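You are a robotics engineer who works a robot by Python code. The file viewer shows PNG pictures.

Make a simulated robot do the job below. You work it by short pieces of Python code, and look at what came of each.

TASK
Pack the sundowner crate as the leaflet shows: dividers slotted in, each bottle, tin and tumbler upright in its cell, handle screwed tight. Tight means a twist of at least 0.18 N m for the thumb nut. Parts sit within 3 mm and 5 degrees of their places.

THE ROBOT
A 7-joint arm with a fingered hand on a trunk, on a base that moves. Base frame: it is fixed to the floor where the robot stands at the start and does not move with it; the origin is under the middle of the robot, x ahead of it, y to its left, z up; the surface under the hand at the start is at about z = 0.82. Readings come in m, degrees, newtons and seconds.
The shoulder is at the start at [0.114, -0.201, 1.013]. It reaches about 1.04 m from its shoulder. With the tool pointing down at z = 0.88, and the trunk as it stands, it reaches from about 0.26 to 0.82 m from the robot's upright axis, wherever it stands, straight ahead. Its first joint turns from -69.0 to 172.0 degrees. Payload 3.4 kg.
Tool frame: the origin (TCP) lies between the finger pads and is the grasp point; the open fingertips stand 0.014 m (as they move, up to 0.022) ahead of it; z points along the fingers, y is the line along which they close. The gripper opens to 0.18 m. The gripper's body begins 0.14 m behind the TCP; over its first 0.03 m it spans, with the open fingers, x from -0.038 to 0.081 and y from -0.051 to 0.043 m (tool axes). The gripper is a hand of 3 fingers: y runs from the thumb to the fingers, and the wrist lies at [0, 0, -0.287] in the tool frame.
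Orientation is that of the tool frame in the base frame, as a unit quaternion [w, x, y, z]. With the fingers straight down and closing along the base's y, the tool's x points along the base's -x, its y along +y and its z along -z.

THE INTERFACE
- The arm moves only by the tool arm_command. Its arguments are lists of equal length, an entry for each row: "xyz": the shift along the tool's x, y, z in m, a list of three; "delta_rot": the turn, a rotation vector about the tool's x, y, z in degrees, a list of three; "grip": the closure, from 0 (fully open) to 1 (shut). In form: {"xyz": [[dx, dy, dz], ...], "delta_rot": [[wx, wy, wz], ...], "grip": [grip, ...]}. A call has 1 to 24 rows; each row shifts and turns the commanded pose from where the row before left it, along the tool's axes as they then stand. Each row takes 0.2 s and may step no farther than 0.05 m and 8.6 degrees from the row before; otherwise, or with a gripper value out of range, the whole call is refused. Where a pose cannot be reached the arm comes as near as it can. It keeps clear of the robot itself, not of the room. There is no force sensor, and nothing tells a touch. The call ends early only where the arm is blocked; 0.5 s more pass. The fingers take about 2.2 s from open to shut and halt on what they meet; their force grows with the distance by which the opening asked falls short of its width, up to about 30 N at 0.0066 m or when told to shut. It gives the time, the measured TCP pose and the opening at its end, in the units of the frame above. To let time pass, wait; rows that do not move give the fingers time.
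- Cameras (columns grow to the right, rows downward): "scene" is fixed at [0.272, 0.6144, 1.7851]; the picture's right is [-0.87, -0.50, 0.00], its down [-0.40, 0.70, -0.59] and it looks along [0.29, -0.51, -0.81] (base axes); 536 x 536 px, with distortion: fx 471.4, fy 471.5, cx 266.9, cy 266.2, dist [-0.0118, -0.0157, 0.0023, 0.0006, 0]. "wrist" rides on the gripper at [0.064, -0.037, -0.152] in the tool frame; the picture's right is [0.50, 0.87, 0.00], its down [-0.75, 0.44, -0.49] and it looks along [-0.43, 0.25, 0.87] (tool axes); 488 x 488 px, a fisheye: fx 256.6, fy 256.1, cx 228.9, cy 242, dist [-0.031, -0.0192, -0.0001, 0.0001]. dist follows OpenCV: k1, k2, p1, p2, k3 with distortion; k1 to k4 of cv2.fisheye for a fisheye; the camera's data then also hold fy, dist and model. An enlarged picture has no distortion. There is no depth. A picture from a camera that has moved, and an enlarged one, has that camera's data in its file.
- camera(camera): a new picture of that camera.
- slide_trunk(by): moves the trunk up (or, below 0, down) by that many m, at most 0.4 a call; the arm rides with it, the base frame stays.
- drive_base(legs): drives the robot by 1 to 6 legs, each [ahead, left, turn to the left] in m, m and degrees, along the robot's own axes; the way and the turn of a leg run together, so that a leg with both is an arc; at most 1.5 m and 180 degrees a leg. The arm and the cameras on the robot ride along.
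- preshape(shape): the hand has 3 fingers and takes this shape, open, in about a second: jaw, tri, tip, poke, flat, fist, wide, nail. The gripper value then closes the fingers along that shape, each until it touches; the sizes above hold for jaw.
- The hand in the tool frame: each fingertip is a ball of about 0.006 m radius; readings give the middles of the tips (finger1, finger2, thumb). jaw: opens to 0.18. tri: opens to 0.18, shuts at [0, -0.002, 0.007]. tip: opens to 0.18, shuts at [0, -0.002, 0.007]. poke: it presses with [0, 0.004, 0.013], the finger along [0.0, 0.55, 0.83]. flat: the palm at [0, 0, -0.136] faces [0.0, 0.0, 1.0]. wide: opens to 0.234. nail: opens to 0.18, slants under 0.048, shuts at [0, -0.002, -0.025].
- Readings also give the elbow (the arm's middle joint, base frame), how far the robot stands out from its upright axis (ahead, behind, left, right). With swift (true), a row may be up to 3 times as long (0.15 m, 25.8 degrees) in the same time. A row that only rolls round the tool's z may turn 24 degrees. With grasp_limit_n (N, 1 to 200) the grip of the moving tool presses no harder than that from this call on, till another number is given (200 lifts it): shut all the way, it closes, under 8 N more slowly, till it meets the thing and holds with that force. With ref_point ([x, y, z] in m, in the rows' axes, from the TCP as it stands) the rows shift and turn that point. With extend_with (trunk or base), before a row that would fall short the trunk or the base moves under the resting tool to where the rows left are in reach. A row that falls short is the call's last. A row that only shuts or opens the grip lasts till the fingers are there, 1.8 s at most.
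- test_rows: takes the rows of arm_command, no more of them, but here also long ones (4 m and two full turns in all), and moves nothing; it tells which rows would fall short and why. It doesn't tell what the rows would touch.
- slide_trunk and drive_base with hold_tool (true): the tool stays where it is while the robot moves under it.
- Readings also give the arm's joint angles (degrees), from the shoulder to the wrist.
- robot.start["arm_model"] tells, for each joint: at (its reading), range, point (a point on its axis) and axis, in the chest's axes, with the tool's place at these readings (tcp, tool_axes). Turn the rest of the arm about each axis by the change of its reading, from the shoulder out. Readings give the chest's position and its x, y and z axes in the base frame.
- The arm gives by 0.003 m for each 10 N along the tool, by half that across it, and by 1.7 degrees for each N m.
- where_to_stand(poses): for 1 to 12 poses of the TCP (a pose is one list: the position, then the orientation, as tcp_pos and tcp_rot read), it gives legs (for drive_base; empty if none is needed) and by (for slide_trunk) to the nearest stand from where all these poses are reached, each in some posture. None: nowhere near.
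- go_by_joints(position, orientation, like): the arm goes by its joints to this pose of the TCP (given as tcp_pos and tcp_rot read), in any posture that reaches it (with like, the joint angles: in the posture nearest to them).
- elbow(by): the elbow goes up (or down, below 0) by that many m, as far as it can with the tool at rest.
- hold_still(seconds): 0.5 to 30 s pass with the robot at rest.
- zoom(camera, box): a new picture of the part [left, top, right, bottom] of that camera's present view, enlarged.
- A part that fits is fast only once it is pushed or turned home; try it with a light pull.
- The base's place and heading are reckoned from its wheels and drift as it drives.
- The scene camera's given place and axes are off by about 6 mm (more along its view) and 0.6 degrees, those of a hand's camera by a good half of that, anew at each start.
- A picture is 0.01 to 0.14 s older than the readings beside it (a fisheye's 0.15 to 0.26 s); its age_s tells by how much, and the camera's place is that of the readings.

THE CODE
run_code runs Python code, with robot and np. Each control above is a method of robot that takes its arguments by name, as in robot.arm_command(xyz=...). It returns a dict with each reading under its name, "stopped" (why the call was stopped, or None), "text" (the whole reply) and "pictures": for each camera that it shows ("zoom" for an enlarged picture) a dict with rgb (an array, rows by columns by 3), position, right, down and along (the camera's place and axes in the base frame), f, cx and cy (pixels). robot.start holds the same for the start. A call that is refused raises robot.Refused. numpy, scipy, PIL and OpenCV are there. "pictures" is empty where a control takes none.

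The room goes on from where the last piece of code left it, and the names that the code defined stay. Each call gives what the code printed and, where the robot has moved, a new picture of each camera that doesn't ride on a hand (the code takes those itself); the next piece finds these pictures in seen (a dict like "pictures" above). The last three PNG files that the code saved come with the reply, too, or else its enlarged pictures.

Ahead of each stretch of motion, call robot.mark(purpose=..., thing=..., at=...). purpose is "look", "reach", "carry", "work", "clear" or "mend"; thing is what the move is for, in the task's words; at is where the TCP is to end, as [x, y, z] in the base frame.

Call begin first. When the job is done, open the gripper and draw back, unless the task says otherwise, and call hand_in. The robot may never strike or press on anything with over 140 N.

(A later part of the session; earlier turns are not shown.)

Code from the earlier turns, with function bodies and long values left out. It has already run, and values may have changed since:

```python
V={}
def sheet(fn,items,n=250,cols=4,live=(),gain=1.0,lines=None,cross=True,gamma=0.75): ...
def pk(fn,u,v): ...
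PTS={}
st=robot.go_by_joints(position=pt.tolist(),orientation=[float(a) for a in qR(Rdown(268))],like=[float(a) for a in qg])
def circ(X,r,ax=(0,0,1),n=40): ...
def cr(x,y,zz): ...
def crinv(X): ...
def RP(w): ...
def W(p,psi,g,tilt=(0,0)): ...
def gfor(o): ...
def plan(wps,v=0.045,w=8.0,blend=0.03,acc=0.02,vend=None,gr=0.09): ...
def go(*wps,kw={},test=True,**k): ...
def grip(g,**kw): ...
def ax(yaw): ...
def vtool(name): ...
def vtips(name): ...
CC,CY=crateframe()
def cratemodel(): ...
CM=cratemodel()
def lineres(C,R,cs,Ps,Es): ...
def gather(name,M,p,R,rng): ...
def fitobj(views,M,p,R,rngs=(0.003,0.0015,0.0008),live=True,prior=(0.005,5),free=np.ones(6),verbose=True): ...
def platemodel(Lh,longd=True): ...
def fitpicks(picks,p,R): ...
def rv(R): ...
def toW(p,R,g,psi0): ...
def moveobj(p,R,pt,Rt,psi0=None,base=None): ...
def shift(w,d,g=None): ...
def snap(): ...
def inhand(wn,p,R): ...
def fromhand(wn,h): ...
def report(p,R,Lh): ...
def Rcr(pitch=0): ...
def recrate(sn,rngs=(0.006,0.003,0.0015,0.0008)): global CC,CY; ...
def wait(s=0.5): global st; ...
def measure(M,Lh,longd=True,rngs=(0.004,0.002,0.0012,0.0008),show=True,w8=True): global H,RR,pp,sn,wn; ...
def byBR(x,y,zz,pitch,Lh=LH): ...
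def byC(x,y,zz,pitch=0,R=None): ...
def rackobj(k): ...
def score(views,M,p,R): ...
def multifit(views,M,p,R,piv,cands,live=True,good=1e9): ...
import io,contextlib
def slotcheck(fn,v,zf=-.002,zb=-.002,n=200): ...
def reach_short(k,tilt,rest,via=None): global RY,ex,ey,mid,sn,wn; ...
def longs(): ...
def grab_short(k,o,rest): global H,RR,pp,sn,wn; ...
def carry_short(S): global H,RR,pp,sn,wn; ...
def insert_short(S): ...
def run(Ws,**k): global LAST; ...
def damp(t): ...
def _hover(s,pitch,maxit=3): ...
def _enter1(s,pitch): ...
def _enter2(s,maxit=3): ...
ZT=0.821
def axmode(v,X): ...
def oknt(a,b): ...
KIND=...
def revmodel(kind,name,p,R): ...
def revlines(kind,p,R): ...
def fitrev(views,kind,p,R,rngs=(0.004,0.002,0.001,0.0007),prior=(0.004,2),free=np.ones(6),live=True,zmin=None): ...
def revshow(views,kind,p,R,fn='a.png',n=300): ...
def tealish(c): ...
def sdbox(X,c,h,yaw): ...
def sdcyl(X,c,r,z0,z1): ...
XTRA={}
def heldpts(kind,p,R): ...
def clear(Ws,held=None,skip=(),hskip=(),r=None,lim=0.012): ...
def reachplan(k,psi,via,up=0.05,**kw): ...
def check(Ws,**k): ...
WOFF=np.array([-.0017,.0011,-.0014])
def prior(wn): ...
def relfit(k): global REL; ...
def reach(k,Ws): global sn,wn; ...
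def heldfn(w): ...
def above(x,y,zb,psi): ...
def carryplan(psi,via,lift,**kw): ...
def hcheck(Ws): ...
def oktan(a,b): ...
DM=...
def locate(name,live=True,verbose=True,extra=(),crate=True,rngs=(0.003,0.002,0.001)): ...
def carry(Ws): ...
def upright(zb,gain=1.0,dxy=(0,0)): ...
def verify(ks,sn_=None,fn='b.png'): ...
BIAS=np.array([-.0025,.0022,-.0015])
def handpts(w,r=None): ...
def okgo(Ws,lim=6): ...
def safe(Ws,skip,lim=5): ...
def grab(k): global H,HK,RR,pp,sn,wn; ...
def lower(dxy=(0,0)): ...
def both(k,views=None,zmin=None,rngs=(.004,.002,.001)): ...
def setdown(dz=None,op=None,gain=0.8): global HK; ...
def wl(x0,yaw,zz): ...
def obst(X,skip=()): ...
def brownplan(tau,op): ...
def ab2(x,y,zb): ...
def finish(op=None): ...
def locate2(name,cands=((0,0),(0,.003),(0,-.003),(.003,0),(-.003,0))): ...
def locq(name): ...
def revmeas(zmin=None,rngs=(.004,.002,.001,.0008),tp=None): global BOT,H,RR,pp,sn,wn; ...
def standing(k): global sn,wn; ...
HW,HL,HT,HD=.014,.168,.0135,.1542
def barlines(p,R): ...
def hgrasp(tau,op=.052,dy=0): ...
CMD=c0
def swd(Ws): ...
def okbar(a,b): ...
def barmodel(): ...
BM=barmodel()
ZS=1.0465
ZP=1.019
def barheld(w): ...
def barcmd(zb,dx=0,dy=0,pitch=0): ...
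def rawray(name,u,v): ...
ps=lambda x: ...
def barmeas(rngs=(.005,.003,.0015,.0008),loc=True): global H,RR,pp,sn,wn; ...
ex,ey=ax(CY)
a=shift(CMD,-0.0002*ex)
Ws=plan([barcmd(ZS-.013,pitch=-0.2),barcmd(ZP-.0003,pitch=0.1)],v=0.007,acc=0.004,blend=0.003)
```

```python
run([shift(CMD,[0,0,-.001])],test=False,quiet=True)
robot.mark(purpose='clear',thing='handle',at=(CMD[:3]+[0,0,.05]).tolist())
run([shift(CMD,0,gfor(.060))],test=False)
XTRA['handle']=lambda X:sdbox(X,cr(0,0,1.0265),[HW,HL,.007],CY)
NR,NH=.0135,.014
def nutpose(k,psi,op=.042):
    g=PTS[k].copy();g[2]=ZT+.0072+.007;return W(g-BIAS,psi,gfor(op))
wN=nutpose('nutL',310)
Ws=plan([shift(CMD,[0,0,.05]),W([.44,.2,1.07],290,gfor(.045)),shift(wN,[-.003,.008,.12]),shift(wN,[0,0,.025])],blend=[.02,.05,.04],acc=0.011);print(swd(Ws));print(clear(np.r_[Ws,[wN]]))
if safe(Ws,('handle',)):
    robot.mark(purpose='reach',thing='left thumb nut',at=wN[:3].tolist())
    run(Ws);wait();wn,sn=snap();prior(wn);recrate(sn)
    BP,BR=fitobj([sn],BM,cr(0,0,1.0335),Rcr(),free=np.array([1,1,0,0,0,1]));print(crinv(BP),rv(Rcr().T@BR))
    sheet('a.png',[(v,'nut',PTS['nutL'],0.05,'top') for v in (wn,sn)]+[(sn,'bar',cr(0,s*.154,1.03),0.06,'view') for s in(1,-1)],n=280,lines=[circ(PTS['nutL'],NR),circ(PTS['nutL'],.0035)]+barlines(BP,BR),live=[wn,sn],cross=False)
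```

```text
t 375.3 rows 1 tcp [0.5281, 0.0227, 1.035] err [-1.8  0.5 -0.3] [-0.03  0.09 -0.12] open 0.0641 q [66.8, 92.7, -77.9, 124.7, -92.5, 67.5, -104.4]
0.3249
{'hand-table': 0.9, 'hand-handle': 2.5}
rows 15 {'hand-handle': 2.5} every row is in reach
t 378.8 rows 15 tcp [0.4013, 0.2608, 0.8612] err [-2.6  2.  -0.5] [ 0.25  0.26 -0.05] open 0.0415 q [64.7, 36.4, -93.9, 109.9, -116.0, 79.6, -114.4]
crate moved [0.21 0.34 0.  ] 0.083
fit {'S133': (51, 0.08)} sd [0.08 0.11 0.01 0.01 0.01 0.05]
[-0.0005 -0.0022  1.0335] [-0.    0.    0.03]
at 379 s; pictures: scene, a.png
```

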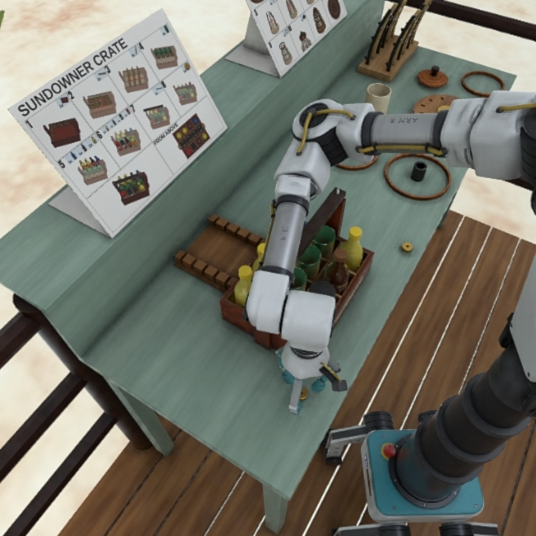

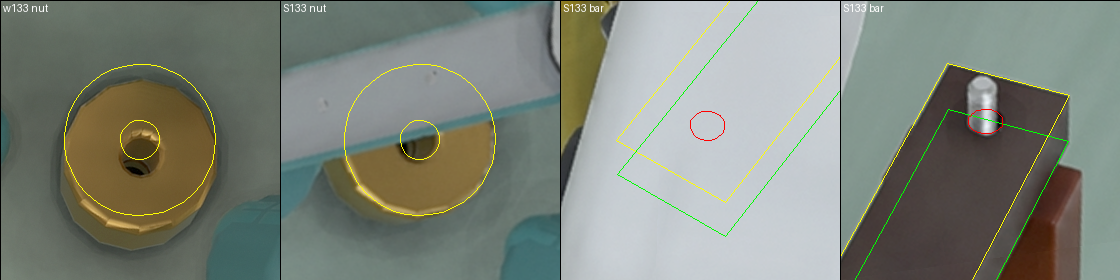

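```python
import inspect
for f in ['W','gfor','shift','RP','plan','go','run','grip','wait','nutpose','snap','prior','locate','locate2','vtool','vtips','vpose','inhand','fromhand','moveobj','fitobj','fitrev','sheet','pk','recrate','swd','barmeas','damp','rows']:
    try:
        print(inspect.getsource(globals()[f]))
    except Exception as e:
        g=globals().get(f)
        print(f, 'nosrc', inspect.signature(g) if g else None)
print(CMD, BIAS, KIND.keys())
print(st['text'] if isinstance(st,dict) and 'text' in st else st)
from PIL import Image
Image.new('RGB',(8,8)).save('t.png')
```

```text
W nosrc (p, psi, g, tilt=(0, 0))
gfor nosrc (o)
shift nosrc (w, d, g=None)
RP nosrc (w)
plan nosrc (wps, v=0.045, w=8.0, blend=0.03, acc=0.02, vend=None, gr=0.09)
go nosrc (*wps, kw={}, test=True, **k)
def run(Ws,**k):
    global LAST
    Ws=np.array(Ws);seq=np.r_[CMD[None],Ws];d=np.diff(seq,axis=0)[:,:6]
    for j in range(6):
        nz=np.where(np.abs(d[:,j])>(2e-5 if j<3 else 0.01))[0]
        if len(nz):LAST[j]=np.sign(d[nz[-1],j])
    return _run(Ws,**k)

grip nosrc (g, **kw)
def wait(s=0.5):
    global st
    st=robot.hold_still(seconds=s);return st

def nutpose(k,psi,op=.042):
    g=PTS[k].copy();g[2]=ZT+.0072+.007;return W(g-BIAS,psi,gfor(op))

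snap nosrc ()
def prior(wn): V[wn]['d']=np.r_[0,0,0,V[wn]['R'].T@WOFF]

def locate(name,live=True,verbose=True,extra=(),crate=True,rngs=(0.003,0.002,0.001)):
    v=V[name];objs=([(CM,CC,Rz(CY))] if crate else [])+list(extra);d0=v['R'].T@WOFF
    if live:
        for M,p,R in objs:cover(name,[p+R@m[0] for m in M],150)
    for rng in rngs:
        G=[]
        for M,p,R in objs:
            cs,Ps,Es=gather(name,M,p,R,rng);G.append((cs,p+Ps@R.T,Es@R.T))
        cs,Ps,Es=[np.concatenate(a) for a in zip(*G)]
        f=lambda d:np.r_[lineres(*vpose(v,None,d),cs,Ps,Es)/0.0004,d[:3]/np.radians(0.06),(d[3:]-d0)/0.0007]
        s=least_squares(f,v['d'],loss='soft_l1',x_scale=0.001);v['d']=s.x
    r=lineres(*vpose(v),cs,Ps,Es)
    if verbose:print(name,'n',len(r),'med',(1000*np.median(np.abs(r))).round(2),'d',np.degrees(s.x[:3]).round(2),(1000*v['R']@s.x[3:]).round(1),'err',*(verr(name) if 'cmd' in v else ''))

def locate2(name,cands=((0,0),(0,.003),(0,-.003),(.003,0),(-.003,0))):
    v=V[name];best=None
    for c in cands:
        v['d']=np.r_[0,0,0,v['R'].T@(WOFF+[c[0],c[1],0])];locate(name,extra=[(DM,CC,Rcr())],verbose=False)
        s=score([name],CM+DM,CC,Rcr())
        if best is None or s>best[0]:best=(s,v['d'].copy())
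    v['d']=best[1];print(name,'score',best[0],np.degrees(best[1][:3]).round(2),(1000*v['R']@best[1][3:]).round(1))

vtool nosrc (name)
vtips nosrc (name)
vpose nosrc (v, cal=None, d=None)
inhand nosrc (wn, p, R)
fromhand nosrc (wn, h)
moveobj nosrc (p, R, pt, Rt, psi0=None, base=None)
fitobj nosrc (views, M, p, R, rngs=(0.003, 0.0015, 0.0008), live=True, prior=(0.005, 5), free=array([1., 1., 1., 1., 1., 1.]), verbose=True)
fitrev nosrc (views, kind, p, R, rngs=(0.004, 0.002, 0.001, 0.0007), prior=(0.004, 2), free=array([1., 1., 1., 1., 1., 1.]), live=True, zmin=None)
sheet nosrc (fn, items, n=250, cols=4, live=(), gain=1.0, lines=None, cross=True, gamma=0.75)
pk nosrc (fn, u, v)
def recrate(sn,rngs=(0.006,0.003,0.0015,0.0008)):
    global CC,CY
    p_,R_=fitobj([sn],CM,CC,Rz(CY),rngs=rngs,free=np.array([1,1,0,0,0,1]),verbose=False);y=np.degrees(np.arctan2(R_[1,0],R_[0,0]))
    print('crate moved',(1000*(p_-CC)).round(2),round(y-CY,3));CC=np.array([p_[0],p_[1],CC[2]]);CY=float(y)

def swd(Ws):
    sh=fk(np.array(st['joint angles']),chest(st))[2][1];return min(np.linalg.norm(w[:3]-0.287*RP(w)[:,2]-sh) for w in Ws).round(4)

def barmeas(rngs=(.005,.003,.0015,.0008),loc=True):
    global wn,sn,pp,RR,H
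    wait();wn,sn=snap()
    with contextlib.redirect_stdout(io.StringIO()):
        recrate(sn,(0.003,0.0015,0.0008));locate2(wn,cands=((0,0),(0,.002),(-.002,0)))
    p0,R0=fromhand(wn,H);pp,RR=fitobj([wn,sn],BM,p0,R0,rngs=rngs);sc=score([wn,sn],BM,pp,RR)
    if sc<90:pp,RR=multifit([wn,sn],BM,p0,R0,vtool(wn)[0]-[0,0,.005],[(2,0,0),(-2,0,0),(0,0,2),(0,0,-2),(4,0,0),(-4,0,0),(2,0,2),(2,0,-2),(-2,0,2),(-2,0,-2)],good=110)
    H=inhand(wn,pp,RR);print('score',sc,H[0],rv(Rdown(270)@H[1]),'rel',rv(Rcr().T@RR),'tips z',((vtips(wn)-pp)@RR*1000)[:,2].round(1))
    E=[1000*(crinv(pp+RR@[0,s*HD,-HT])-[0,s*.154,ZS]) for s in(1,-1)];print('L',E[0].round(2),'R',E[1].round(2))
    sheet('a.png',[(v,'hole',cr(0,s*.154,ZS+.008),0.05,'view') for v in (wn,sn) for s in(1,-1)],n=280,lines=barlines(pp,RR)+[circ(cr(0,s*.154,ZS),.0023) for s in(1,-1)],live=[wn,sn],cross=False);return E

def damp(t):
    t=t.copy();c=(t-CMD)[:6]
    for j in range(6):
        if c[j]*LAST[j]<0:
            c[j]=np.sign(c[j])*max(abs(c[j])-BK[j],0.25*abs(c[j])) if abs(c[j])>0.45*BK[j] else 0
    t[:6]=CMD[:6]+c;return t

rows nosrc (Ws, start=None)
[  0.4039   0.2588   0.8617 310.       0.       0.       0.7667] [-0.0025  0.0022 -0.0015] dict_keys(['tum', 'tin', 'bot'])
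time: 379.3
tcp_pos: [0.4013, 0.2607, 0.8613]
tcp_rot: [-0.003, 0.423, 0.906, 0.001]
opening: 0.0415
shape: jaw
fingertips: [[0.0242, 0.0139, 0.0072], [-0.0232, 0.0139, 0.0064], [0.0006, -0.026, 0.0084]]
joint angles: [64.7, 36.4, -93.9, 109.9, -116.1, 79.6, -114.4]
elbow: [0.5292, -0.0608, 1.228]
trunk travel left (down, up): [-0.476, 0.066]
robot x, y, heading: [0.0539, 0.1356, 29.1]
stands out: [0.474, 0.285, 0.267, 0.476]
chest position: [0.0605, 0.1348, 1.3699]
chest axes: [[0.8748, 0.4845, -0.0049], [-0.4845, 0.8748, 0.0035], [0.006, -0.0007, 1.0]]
at 379 s; pictures: t.png
```

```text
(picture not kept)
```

```python
wn,sn=snap();prior(wn)
print(wn,sn,vtool(wn),vtips(wn))
print(KIND['tin'])
print(NR,NH,PTS['nutL'])
sheet('a.png',[(wn,'nutL',PTS['nutL'],0.07,'top'),(wn,'nutL',PTS['nutL'],0.07,'view'),(sn,'nutL',PTS['nutL'],0.07,'top'),(sn,'nutL',PTS['nutL'],0.07,'view')],n=450,cols=2,live=[wn,sn],lines=[circ(PTS['nutL'],NR),circ(PTS['nutL'],0.0035)],cross=False)
```

```text
w134 S134 (array([0.3994, 0.2628, 0.859 ]), array([[-0.6429,  0.7659, -0.0059],
       [ 0.7659,  0.643 ,  0.0041],
       [ 0.0069, -0.0019, -1.    ]])) [[0.3944 0.2903 0.8519]
 [0.4249 0.254  0.8524]
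 [0.379  0.2466 0.8506]]
{'h': 0.1105, 'top': 0.0274, 'full': False, 'side': [((0.0279, -0.003), (0.0279, -0.016)), ((0.0272, -0.024), (0.0272, -0.104))]}
0.0135 0.014 [0.4014 0.261  0.8347]
at 379 s; pictures: a.png
```

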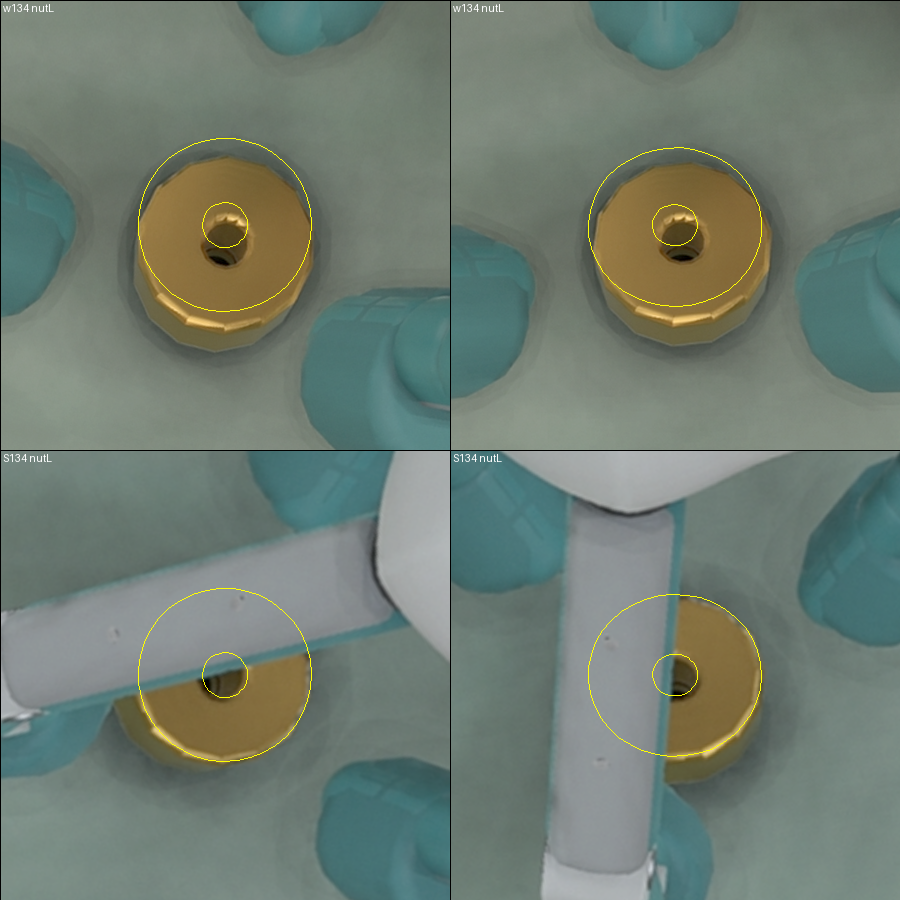

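```python
X=pk('a.png',226,241);print(X)
Xn=X[0] if isinstance(X,tuple) else X
```

```text
('w134', 'nutL', array([0.3989, 0.2608, 0.8347]))
at 379 s; pictures: none, as the robot has not moved
```

```python
wN=shift(CMD,[-0.0005,-0.0018,-0.0235])
robot.mark(purpose='reach',thing='left thumb nut',at=list(map(float,wN[:3]+BIAS)))
go(wN,v=0.02)
grip(1.0,grasp_limit_n=12)
wait()
print(st['text'])
wn,sn=snap();prior(wn)
print(vtool(wn)[0],vtips(wn))
sheet('a.png',[(wn,'nutL',PTS['nutL'],0.07,'top'),(wn,'nutL',PTS['nutL'],0.07,'view'),(sn,'nutL',PTS['nutL'],0.07,'top'),(sn,'nutL',PTS['nutL'],0.07,'view')],n=450,cols=2,live=[wn,sn],lines=[circ(PTS['nutL'],NR),circ(PTS['nutL'],0.0035)],cross=False)
```

```text
t 381.0 rows 3 tcp [0.4008, 0.258, 0.8376] err [-2.6  1.  -0.6] [ 0.25  0.26 -0.05] open 0.0415 q [62.5, 36.0, -95.3, 107.5, -118.4, 76.9, -115.1]
t 382.5 rows 1 tcp [0.4008, 0.2579, 0.8373] err [-2.6  0.9 -0.9] [ 0.25  0.26 -0.05] open 0.0228 q [62.5, 36.0, -95.4, 107.5, -118.4, 76.9, -115.1]
tips [[0.0154, 0.0098, 0.0073], [-0.0155, 0.0093, 0.0082], [-0.0002, -0.0146, 0.0063]]
time: 383.0
tcp_pos: [0.4008, 0.258, 0.8374]
tcp_rot: [-0.003, 0.423, 0.906, 0.0]
opening: 0.0228
shape: jaw
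fingertips: [[0.0154, 0.0098, 0.0073], [-0.0152, 0.01, 0.0072], [-0.0002, -0.0146, 0.0063]]
joint angles: [62.5, 36.0, -95.4, 107.5, -118.4, 76.9, -115.1]
elbow: [0.5234, -0.0622, 1.2212]
trunk travel left (down, up): [-0.484, 0.058]
robot x, y, heading: [0.0539, 0.1356, 29.1]
stands out: [0.472, 0.285, 0.267, 0.474]
chest position: [0.0609, 0.135, 1.3778]
chest axes: [[0.8748, 0.4845, -0.0045], [-0.4845, 0.8748, 0.0035], [0.0057, -0.0009, 1.0]]
[0.3994 0.2597 0.8373] [[0.397  0.2779 0.8301]
 [0.4168 0.2545 0.83  ]
 [0.3883 0.2502 0.831 ]]
at 383 s; pictures: scene, a.png
```

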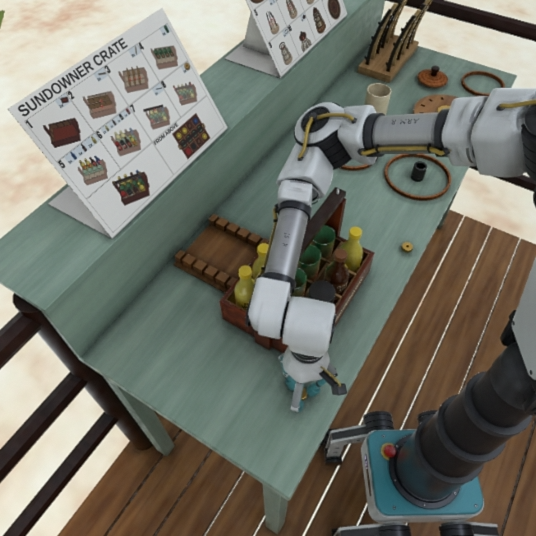

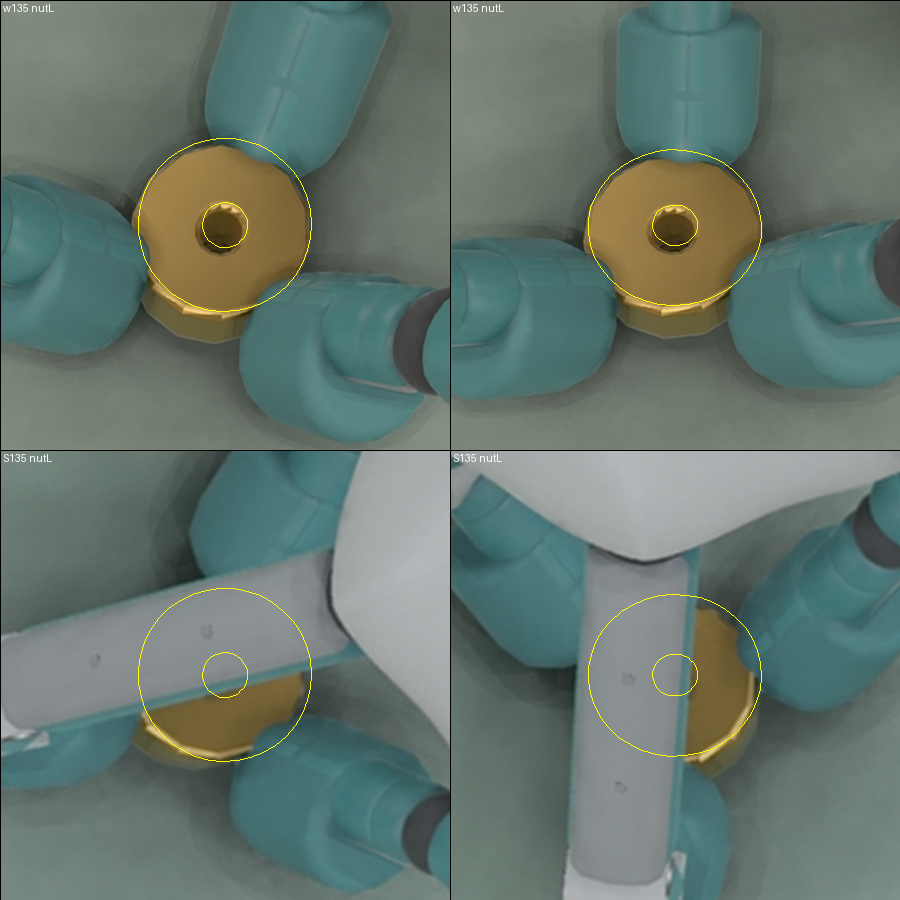

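```python
Xn=np.array([0.4007,0.2616,ZT+NH])
sheet('a.png',[(wn,'nutL',Xn,0.036,'top')],n=900,cols=1,live=[wn],lines=[circ(Xn,NR),circ(Xn,0.0035),circ(Xn-[0,0,NH],NR)],cross=False)
print(inhand(wn,Xn,np.eye(3)))
```

```text
(array([0.0006, 0.0022, 0.0023]), array([[-0.6426,  0.7662,  0.0064],
       [ 0.7662,  0.6426, -0.0006],
       [-0.0046,  0.0045, -1.    ]]))
at 383 s; pictures: a.png
```

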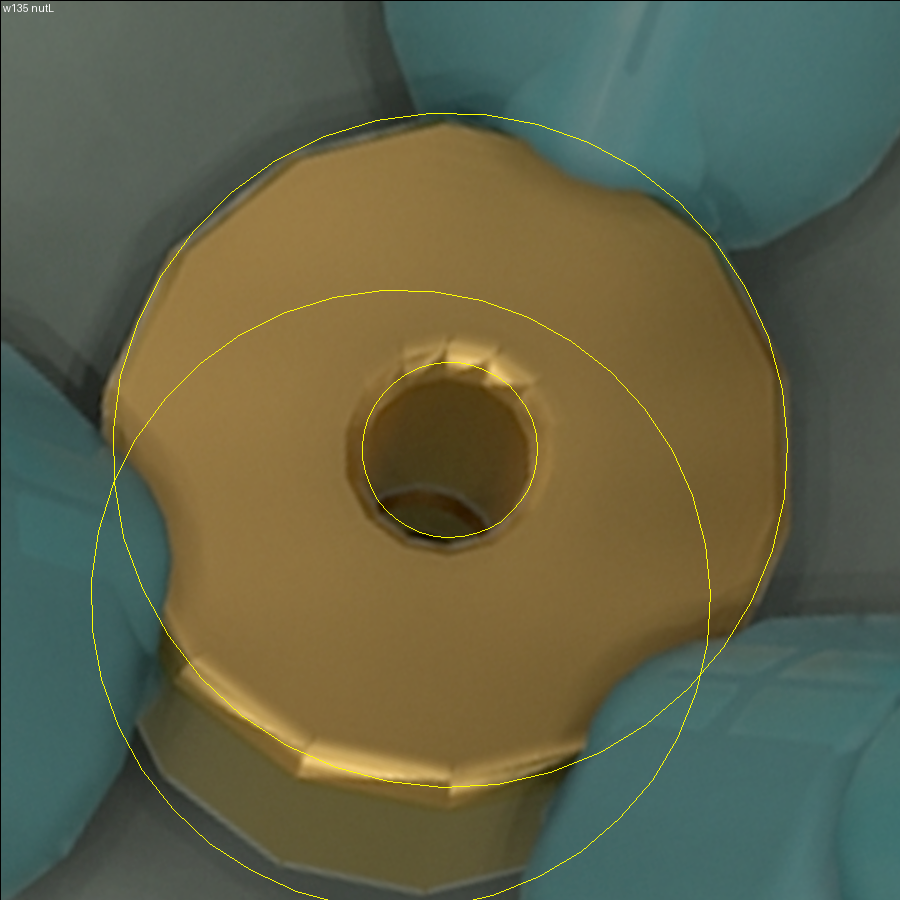

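```python
HN=np.array([0.0004,0.0022,0.0023])
def overstud(s,psi,gap,g=1.0,hn=None,bias=None):
    hn=HN if hn is None else hn;bias=BIAS if bias is None else bias
    w=W(np.zeros(3),psi,g);R=RP(w);w[:3]=cr(0,s*.1543,ZS+gap+NH)-R@hn-bias;return w
wH=overstud(1,343,0.032);print(wH)
w1=shift(CMD,[0,0,0.16]);w1[3]=322
w2=wH.copy();w2[:3]=[0.44,0.24,wH[2]+0.003];w2[3]=333
Ws=plan([w1,w2,wH],blend=0.05)
print(len(Ws),swd(Ws));print(check(Ws));print(safe(Ws))
```

```text
[  0.5297   0.1869   1.0963 343.       0.       0.       1.    ]
10 0.3772
rows 10 {'hand-table': 5.7} every row is in reach
None
Traceback (most recent call last):
  File "code164", line 10, in <module>
    print(len(Ws),swd(Ws));print(check(Ws));print(safe(Ws))
                                                  ~~~~^^^^
TypeError: safe() missing 1 required positional argument: 'skip'
at 383 s; pictures: scene
```

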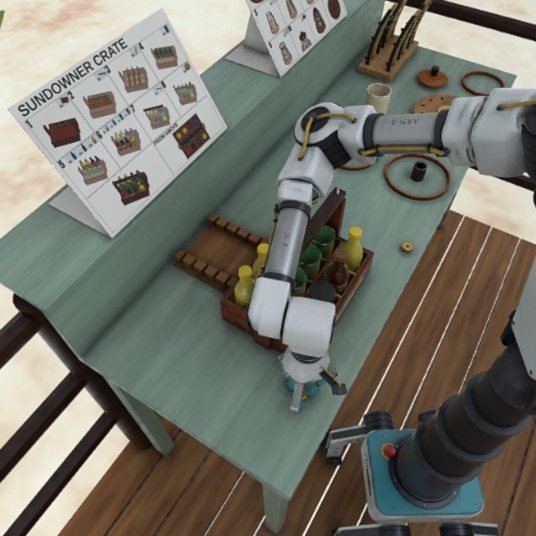

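```python
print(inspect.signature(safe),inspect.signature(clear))
print(clear(Ws,None,[]))
print(np.round(Ws,3))
Image.new('RGB',(8,8)).save('t.png')
```

```text
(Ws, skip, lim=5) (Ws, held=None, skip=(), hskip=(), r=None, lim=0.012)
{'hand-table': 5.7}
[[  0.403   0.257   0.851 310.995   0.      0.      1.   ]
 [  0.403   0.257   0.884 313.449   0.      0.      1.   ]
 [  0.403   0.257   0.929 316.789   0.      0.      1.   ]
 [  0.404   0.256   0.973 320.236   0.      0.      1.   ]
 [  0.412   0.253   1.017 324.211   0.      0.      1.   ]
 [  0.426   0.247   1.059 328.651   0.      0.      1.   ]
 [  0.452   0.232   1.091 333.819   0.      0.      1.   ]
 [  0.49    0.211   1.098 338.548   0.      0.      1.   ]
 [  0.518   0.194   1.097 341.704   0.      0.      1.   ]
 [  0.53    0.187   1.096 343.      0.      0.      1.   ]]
at 383 s; pictures: t.png
```

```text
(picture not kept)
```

```python
robot.mark(purpose='carry',thing='left thumb nut',at=list(map(float,cr(0,.1543,ZS+.0163))))
run(Ws)
wait();wn,sn=snap()
recrate(sn,(0.003,0.0015,0.0008));locate2(wn,cands=((0,0),(0,.002),(-.002,0)))
pn,_=fromhand(wn,(HN,np.eye(3)));S=cr(0,.1543,ZS)
print('nut top',pn,'rel',1000*(crinv(pn)-[0,.1543,ZS]),vtool(wn))
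L=[circ(pn,NR),circ(pn,.0035),circ(S,.0023),circ(S-[0,0,.013],.003)]
sheet('a.png',[(wn,'stud',S+[0,0,.015],0.07,'view'),(wn,'stud',S,0.03,'top'),(sn,'stud',S+[0,0,.015],0.07,'view'),(sn,'stud',S,0.03,'top')],n=450,cols=2,live=[wn,sn],lines=L,cross=False)
```

```text
t 385.9 rows 10 tcp [0.5304, 0.1861, 1.0951] err [ 0.7 -0.8 -1.2] [-0.21  0.15 -0.02] open 0.0224 q [84.3, 54.2, -81.6, 111.2, -92.0, 95.0, -167.3]
crate moved [-0.22 -0.29  0.  ] -0.095
w136 score 80 [-0.04 -0.04  0.  ] [-0.6  1.2 -1. ]
nut top [0.53   0.191  1.0913] rel [ 2.4689  0.1694 44.816 ] (array([0.5297, 0.1888, 1.0936]), array([[-0.9563,  0.2924, -0.0027],
       [ 0.2924,  0.9563, -0.0046],
       [ 0.0013, -0.0052, -1.    ]]))
at 386 s; pictures: scene, a.png
```

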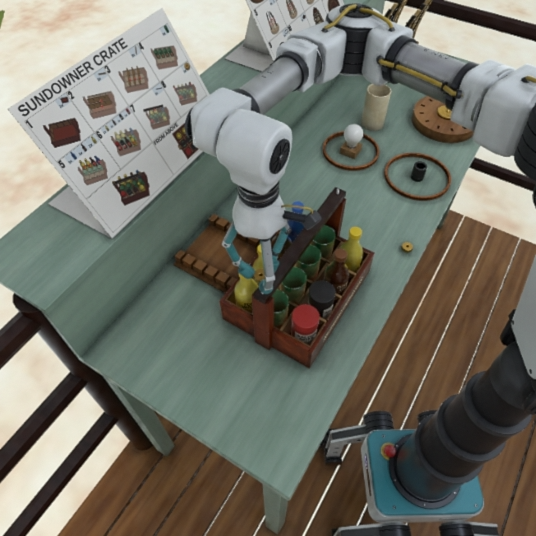

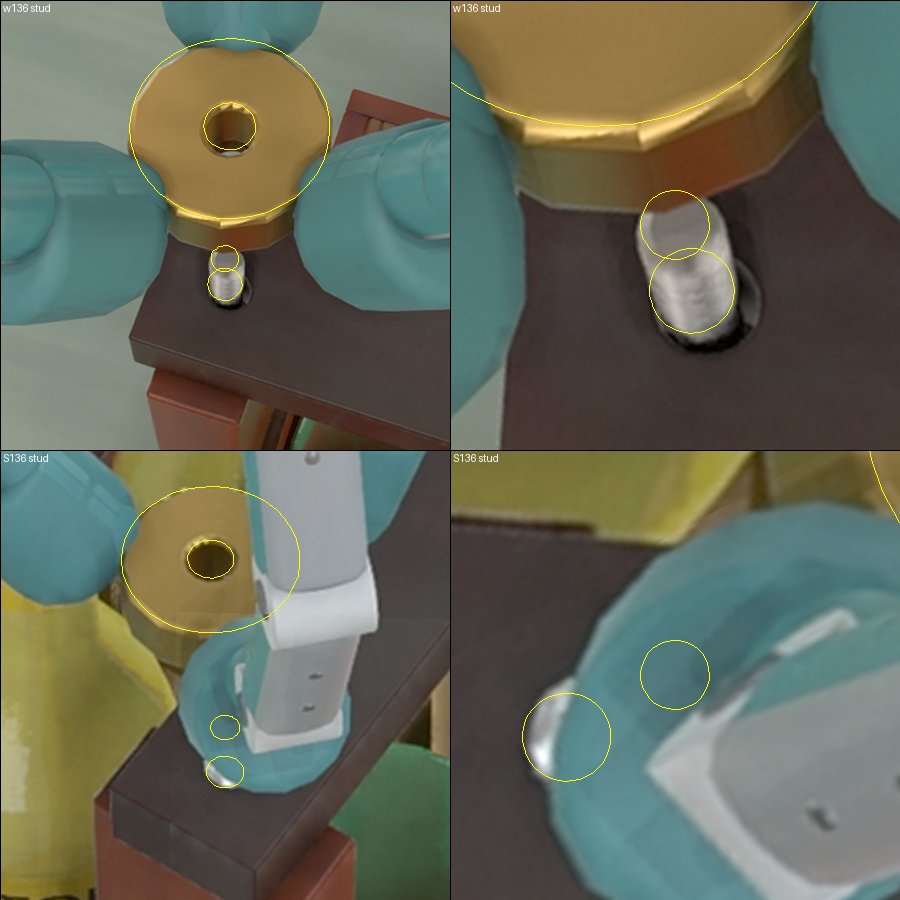

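```python
SO=np.array([0,-0.0004,0])
def nutmeas(s,hn=None,rec=True,pic=True,cands=((0,0),(0,.002),(-.002,0))):
    global wn,sn,pn
    hn=HN if hn is None else hn
    wait();wn,sn=snap()
    with contextlib.redirect_stdout(io.StringIO()):
        locate2(wn,cands=cands)
    pn,_=fromhand(wn,(hn,np.eye(3)));S=cr(0,s*.1543,ZS)+SO
    print(wn,'d',(1000*V[wn]['R']@V[wn]['d'][3:]).round(1),'nut bottom rel stud top',(1000*(pn-[0,0,NH]-S)).round(2),'tool z',vtool(wn)[1][:,2],'tcp',st['tcp_pos'],'J7',st['joint angles'][6],'tips',st['fingertips'])
    L=[circ(pn,NR),circ(pn,.0035),circ(S,.0023)]
    if pic:sheet('a.png',[(wn,'nut',pn-[0,0,.007],0.07,'view'),(wn,'nut',pn,0.03,'top'),(sn,'nut',pn-[0,0,.007],0.07,'view'),(sn,'nut',pn,0.03,'top')],n=450,cols=2,live=[wn,sn],lines=L+barlines(BP,BR),cross=False)
    return pn-[0,0,NH]-S
w=shift(CMD,[-0.0025,-0.0004,-0.0285])
go(w,v=0.02)
e=nutmeas(1)
```

```text
t 387.5 rows 3 tcp [0.5267, 0.1877, 1.0679] err [-0.5  1.2  0.1] [-0.21  0.15 -0.02] open 0.0231 q [81.8, 54.1, -82.7, 111.7, -94.5, 92.7, -166.9]
w137 d [-0.1  2.4 -2. ] nut bottom rel stud top [-1.49  0.71  2.97] tool z [-0.0016 -0.0054 -1.    ] tcp [0.5266, 0.1877, 1.0678] J7 -166.9 tips [[0.0154, 0.0098, 0.0073], [-0.0153, 0.0094, 0.0063], [-0.0006, -0.0151, 0.0069]]
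at 388 s; pictures: scene, a.png
```

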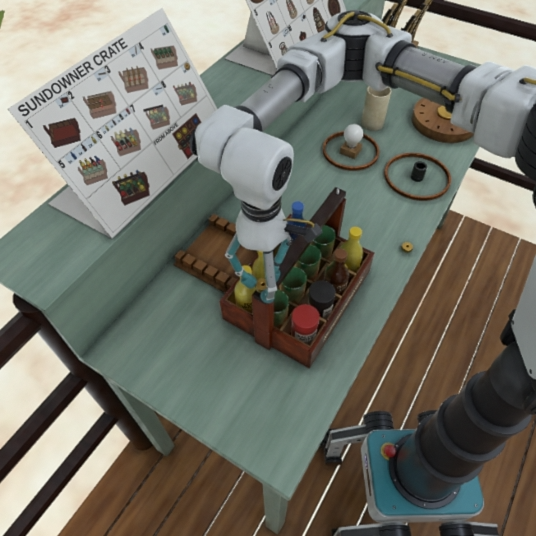

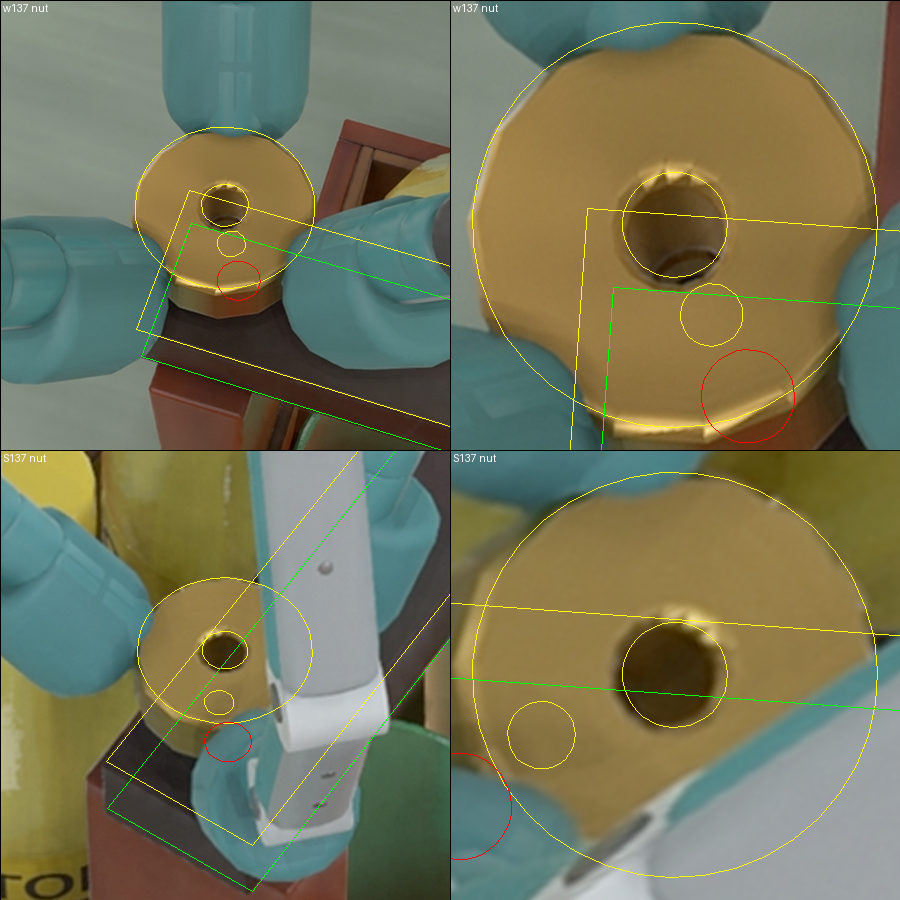

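```python
w=shift(CMD,[0.0013,-0.0008,-0.002])
run([w])
e=nutmeas(1)
```

```text
t 388.5 rows 1 tcp [0.5261, 0.186, 1.0667] err [-2.4  0.3  0.9] [-0.21  0.15 -0.02] open 0.0227 q [81.6, 54.2, -82.7, 111.7, -94.6, 92.6, -166.9]
w138 d [-2.1  2.8 -1.5] nut bottom rel stud top [-3.89  0.82  1.28] tool z [-0.004  -0.0056 -1.    ] tcp [0.5261, 0.186, 1.0666] J7 -166.9 tips [[0.0154, 0.0098, 0.0073], [-0.0153, 0.0094, 0.0063], [-0.0006, -0.0151, 0.0069]]
at 389 s; pictures: scene, a.png
```

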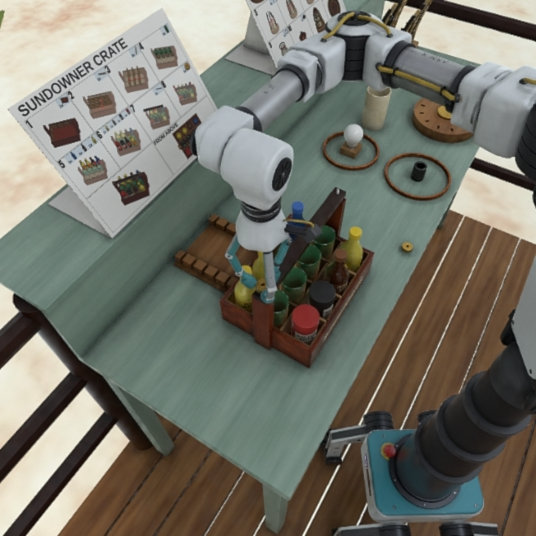

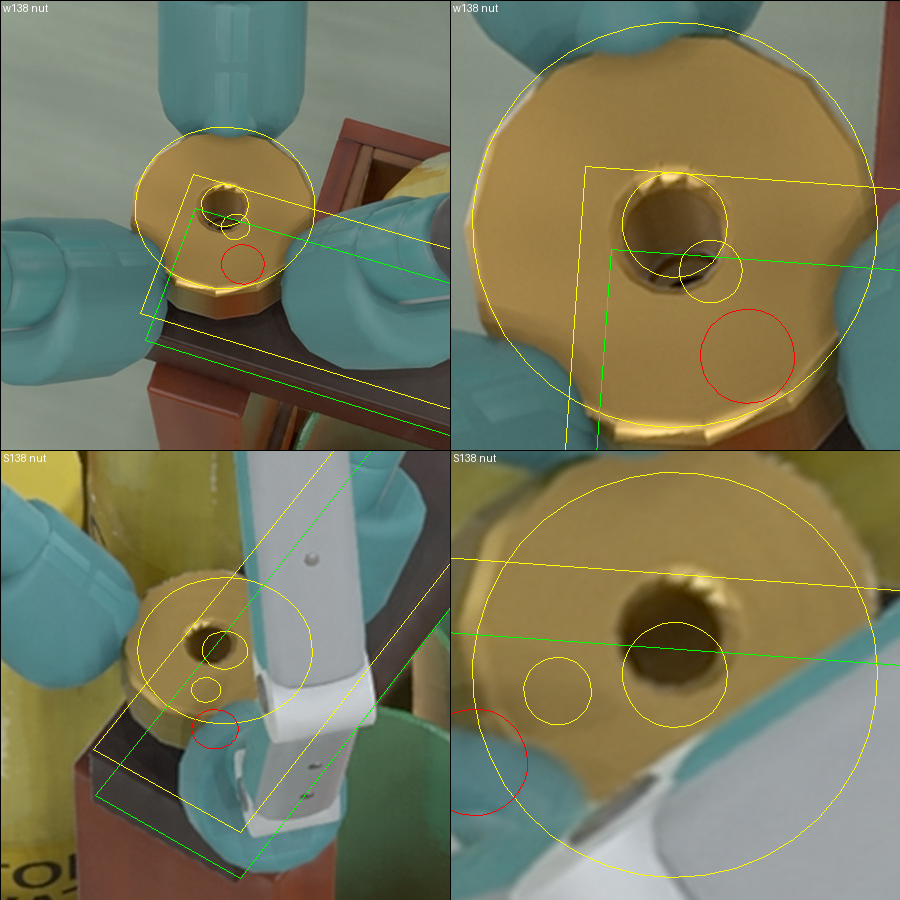

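```python
BP2,BR2=fitobj(['w136','S136','w137','S137','S138'],BM,BP,BR,rngs=(.003,.0015,.0008),live=False)
print(1000*(BP2-BP),rv(Rcr().T@BR2),1000*crinv(BP2))
def locate3(name,cands=((0,0),(0,.002),(0,-.002),(.002,0),(-.002,0),(.002,.002),(.002,-.002),(-.002,.002),(-.002,-.002)),verbose=True):
    v=V[name];res=[]
    for i,c in enumerate(cands):
        v['d']=np.r_[0,0,0,v['R'].T@(WOFF+[c[0],c[1],0])];locate(name,extra=[(DM,CC,Rcr()),(BM,BP,BR)],verbose=False,live=(i==0))
        s=score([name],CM+DM,CC,Rcr())+score([name],BM,BP,BR)
        res.append((s,v['d'].copy()))
    res.sort(key=lambda a:-a[0]);v['d']=res[0][1]
    if verbose:
        for s,d in res[:verbose if verbose is not True else 4]:print(name,'score',s,np.degrees(d[:3]).round(2),(1000*v['R']@d[3:]).round(1))
BP,BR=BP2,BR2
locate3('w138',verbose=9)
pn,_=fromhand(wn,(HN,np.eye(3)));S=cr(0,.1543,ZS)+SO
print(1000*(pn-[0,0,NH]-S))
L=[circ(pn,NR),circ(pn,.0035),circ(S,.0023)]
sheet('a.png',[(wn,'nut',pn-[0,0,.007],0.07,'view'),(wn,'nut',pn,0.03,'top'),(sn,'nut',pn-[0,0,.007],0.07,'view'),(sn,'nut',pn,0.03,'top')],n=450,cols=2,live=[wn,sn],lines=L+barlines(BP,BR),cross=False)
```

```text
fit {'w136': (58, 0.25), 'S136': (74, 0.25), 'w137': (46, 0.36), 'S137': (67, 0.22), 'S138': (69, 0.15)} sd [0.08 0.09 0.14 0.04 0.5  0.02]
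[0.4864 1.0898 0.8419] [-0.32  4.87  0.06] [   0.1521   -0.7886 1034.3419]
w138 score 127 [0.01 0.03 0.02] [ 1.   2.7 -1.4]
w138 score 126 [0.01 0.03 0.03] [ 1.   2.6 -1.3]
w138 score 97 [ 0.02 -0.11 -0.07] [ 0.6  0.3 -1.3]
w138 score 65 [-0.17 -0.04 -0.06] [-3.8  3.1 -2.6]
w138 score 62 [-0.16 -0.03  0.01] [-3.3  2.9 -2.2]
w138 score 62 [-0.13 -0.03 -0.05] [-3.7  3.1 -2.5]
w138 score 60 [-0.17 -0.03  0.01] [-3.4  2.9 -2.2]
w138 score 38 [-0.04 -0.03 -0.1 ] [-3.8 -2.2 -2.3]
w138 score 37 [-0.01 -0.09 -0.09] [-3.1 -1.2 -1.8]
[-0.7498  0.5841  1.4092]
at 389 s; pictures: a.png
```

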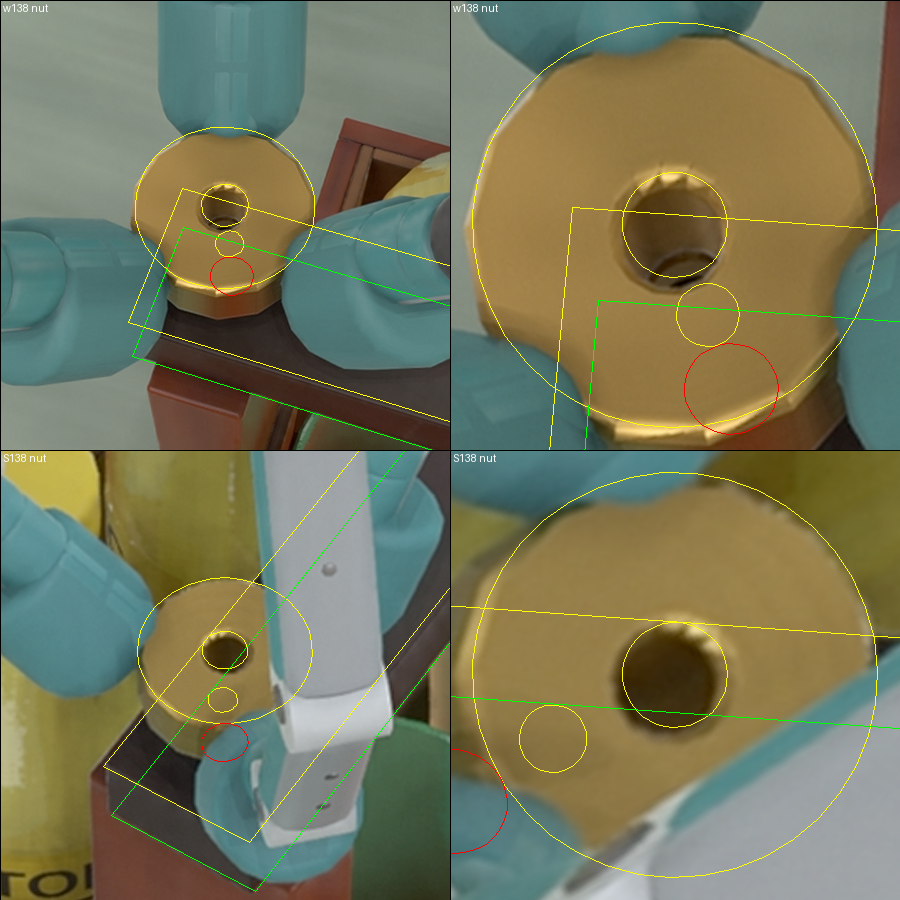

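```python
BP,BR=fitobj(['w136','S136','w137','S137','w138','S138'],BM,BP,Rcr(),rngs=(.002,.0012,.0008),live=False,free=np.array([1,1,1,1,0,1]))
print(rv(Rcr().T@BR),1000*crinv(BP))
HN=HN+RP(CMD).T@[-0.00035,0.0003,0];print(HN)
def nutmeas(s,hn=None,pic=True):
    global wn,sn,pn
    hn=HN if hn is None else hn
    wait();wn,sn=snap()
    locate3(wn,verbose=2)
    pn,_=fromhand(wn,(hn,np.eye(3)));S=cr(0,s*.1543,ZS)+SO
    print(wn,'nut bottom rel stud top',(1000*(pn-[0,0,NH]-S)).round(2),'tool z',vtool(wn)[1][:,2],'tcp',st['tcp_pos'],'J7',st['joint angles'][6],'tips',st['fingertips'])
    L=[circ(pn,NR),circ(pn,.0035),circ(S,.0023)]
    if pic:sheet('a.png',[(wn,'nut',pn-[0,0,.007],0.07,'view'),(wn,'nut',pn,0.03,'top'),(sn,'nut',pn-[0,0,.007],0.07,'view'),(sn,'nut',pn,0.03,'top')],n=450,cols=2,live=[wn,sn],lines=L+barlines(BP,BR),cross=False)
    return pn-[0,0,NH]-S
w=shift(CMD,[0.0010,-0.0009,-0.0005]);w2=shift(w,[0,0,-0.0015]);w3=shift(w2,[0,0,-0.0018])
run([w,w2,w3])
e=nutmeas(1)
```

```text
fit {'w136': (58, 0.25), 'S136': (74, 0.17), 'w137': (41, 0.26), 'S137': (67, 0.16), 'w138': (44, 0.21), 'S138': (65, 0.11)} sd [0.04 0.07 0.11 0.03 0.01 0.02]
[-0.26 -0.02  0.08] [  -0.5667   -0.7095 1034.4208]
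[0.0008 0.0024 0.0023]
t 389.9 rows 3 tcp [0.5281, 0.1871, 1.061] err [-1.4  2.3 -1. ] [-0.21  0.15 -0.02] open 0.0221 q [81.2, 54.2, -82.9, 111.5, -95.0, 92.2, -167.1]
w139 score 124 [0.02 0.04 0.07] [ 0.6  1.9 -0.9]
w139 score 124 [0.02 0.04 0.07] [ 0.6  1.9 -0.9]
w139 nut bottom rel stud top [-0.45  0.82 -3.33] tool z [-0.0039 -0.0056 -1.    ] tcp [0.5279, 0.1872, 1.061] J7 -167.1 tips [[0.0154, 0.0098, 0.0073], [-0.0169, 0.0105, 0.007], [-0.0006, -0.0151, 0.0069]]
at 390 s; pictures: scene, a.png
```

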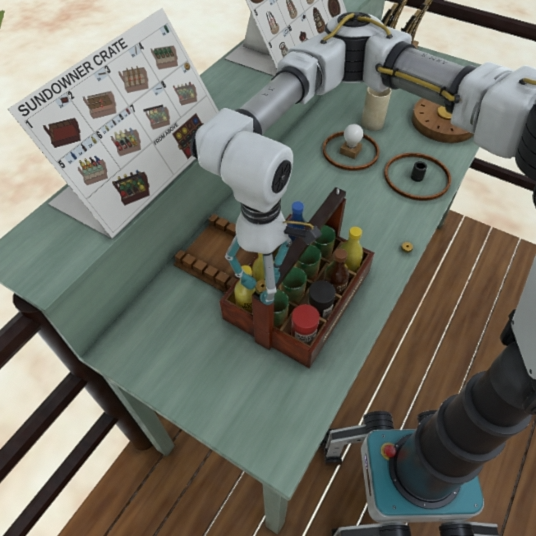

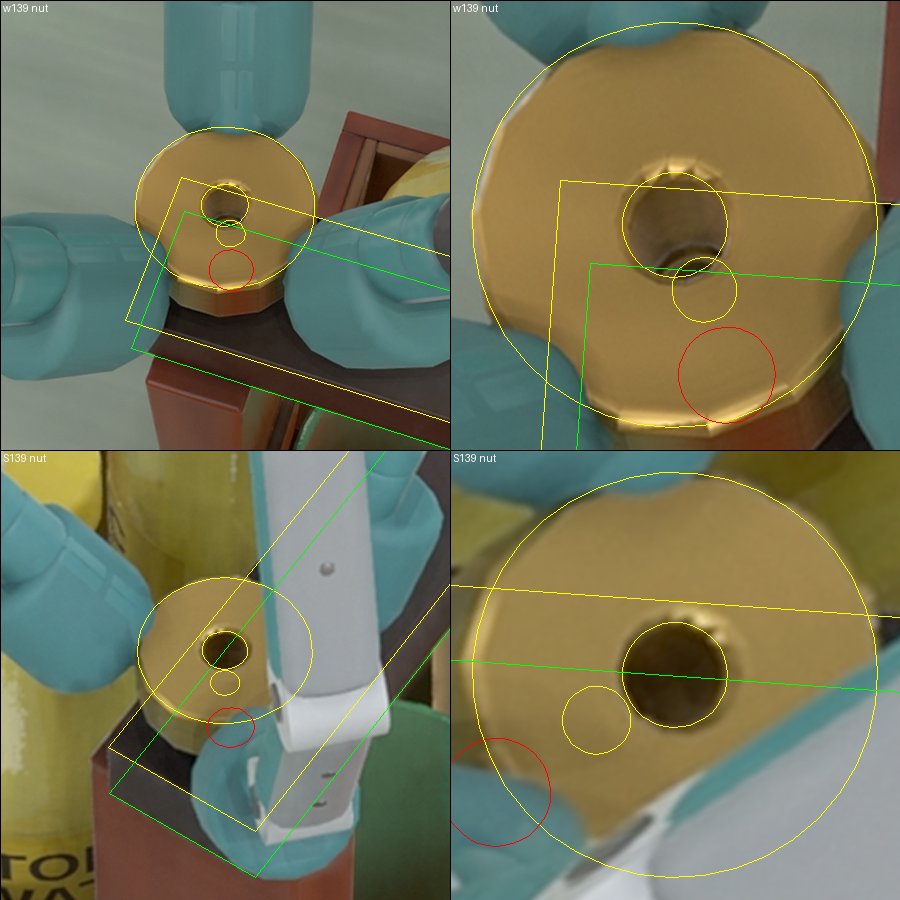

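```python
w=shift(CMD,[0.0002,-0.0003,-0.0012]);w2=shift(w,[0,0,-0.0012])
run([w,w2])
e=nutmeas(1)
```

```text
t 390.9 rows 2 tcp [0.5272, 0.1874, 1.0594] err [-2.5  2.9 -0.2] [-0.21  0.15 -0.02] open 0.0221 q [81.1, 54.2, -83.0, 111.5, -95.2, 92.0, -167.1]
w140 score 124 [ 0.07  0.03 -0.02] [ 0.1  2.6 -0.3]
w140 score 123 [ 0.07  0.03 -0.02] [ 0.1  2.6 -0.3]
w140 nut bottom rel stud top [-0.    0.58 -5.04] tool z [-0.0042 -0.0047 -1.    ] tcp [0.5285, 0.1869, 1.0597] J7 -167.2 tips [[0.0154, 0.0098, 0.0073], [-0.0169, 0.0105, 0.007], [-0.0006, -0.0151, 0.0069]]
at 391 s; pictures: scene, a.png
```

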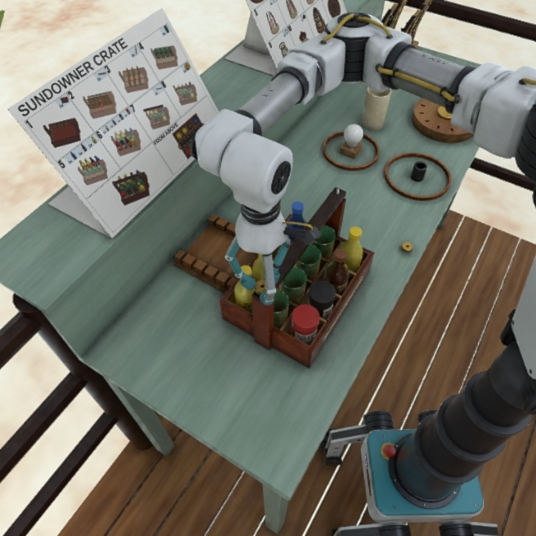

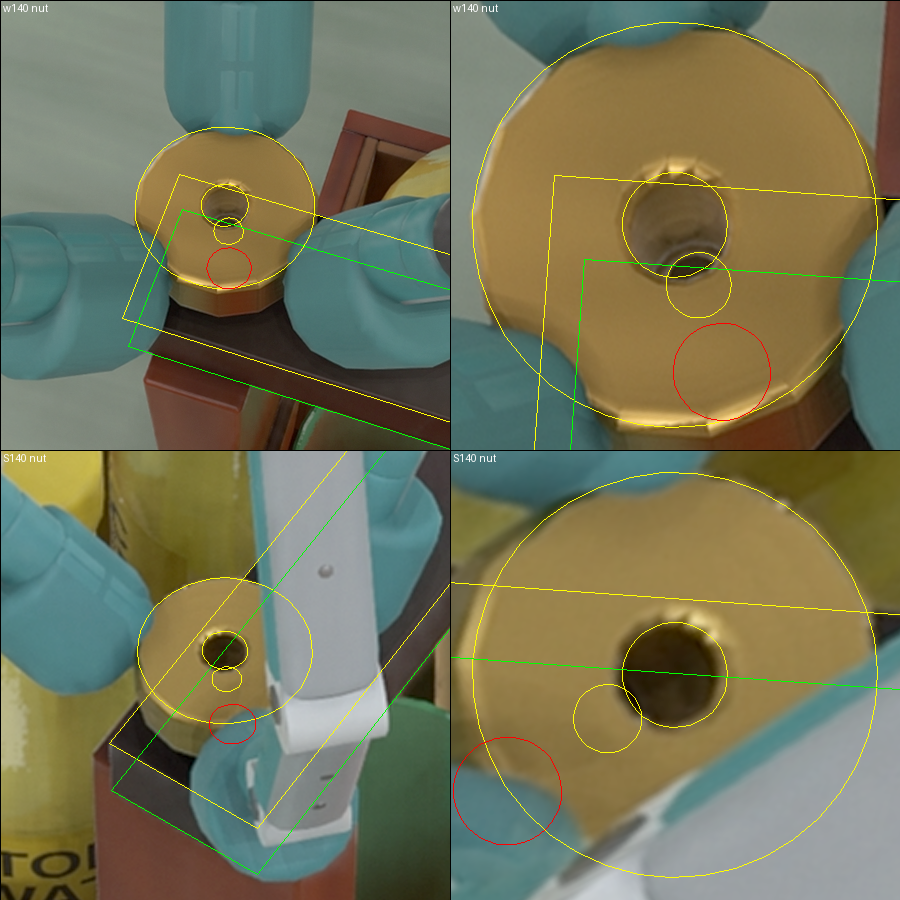

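```python
w=shift(CMD,[0.0,-0.0001,-0.0015]);w2=shift(w,[0,0,-0.0015])
run([w,w2])
e=nutmeas(1)
```

```text
t 392.0 rows 2 tcp [0.5277, 0.1868, 1.058] err [-2.   2.4  1.4] [-0.21  0.15 -0.02] open 0.0221 q [80.8, 54.3, -83.1, 111.4, -95.4, 91.7, -167.4]
w141 score 120 [0.03 0.04 0.03] [ 0.1  2.1 -1.8]
w141 score 119 [0.03 0.04 0.03] [ 0.1  2.1 -1.8]
w141 nut bottom rel stud top [ 0.24  0.58 -7.43] tool z [-0.0039 -0.0043 -1.    ] tcp [0.5277, 0.1869, 1.058] J7 -167.4 tips [[0.0154, 0.0098, 0.0073], [-0.0148, 0.0102, 0.0066], [-0.0006, -0.0151, 0.0069]]
at 393 s; pictures: scene, a.png
```

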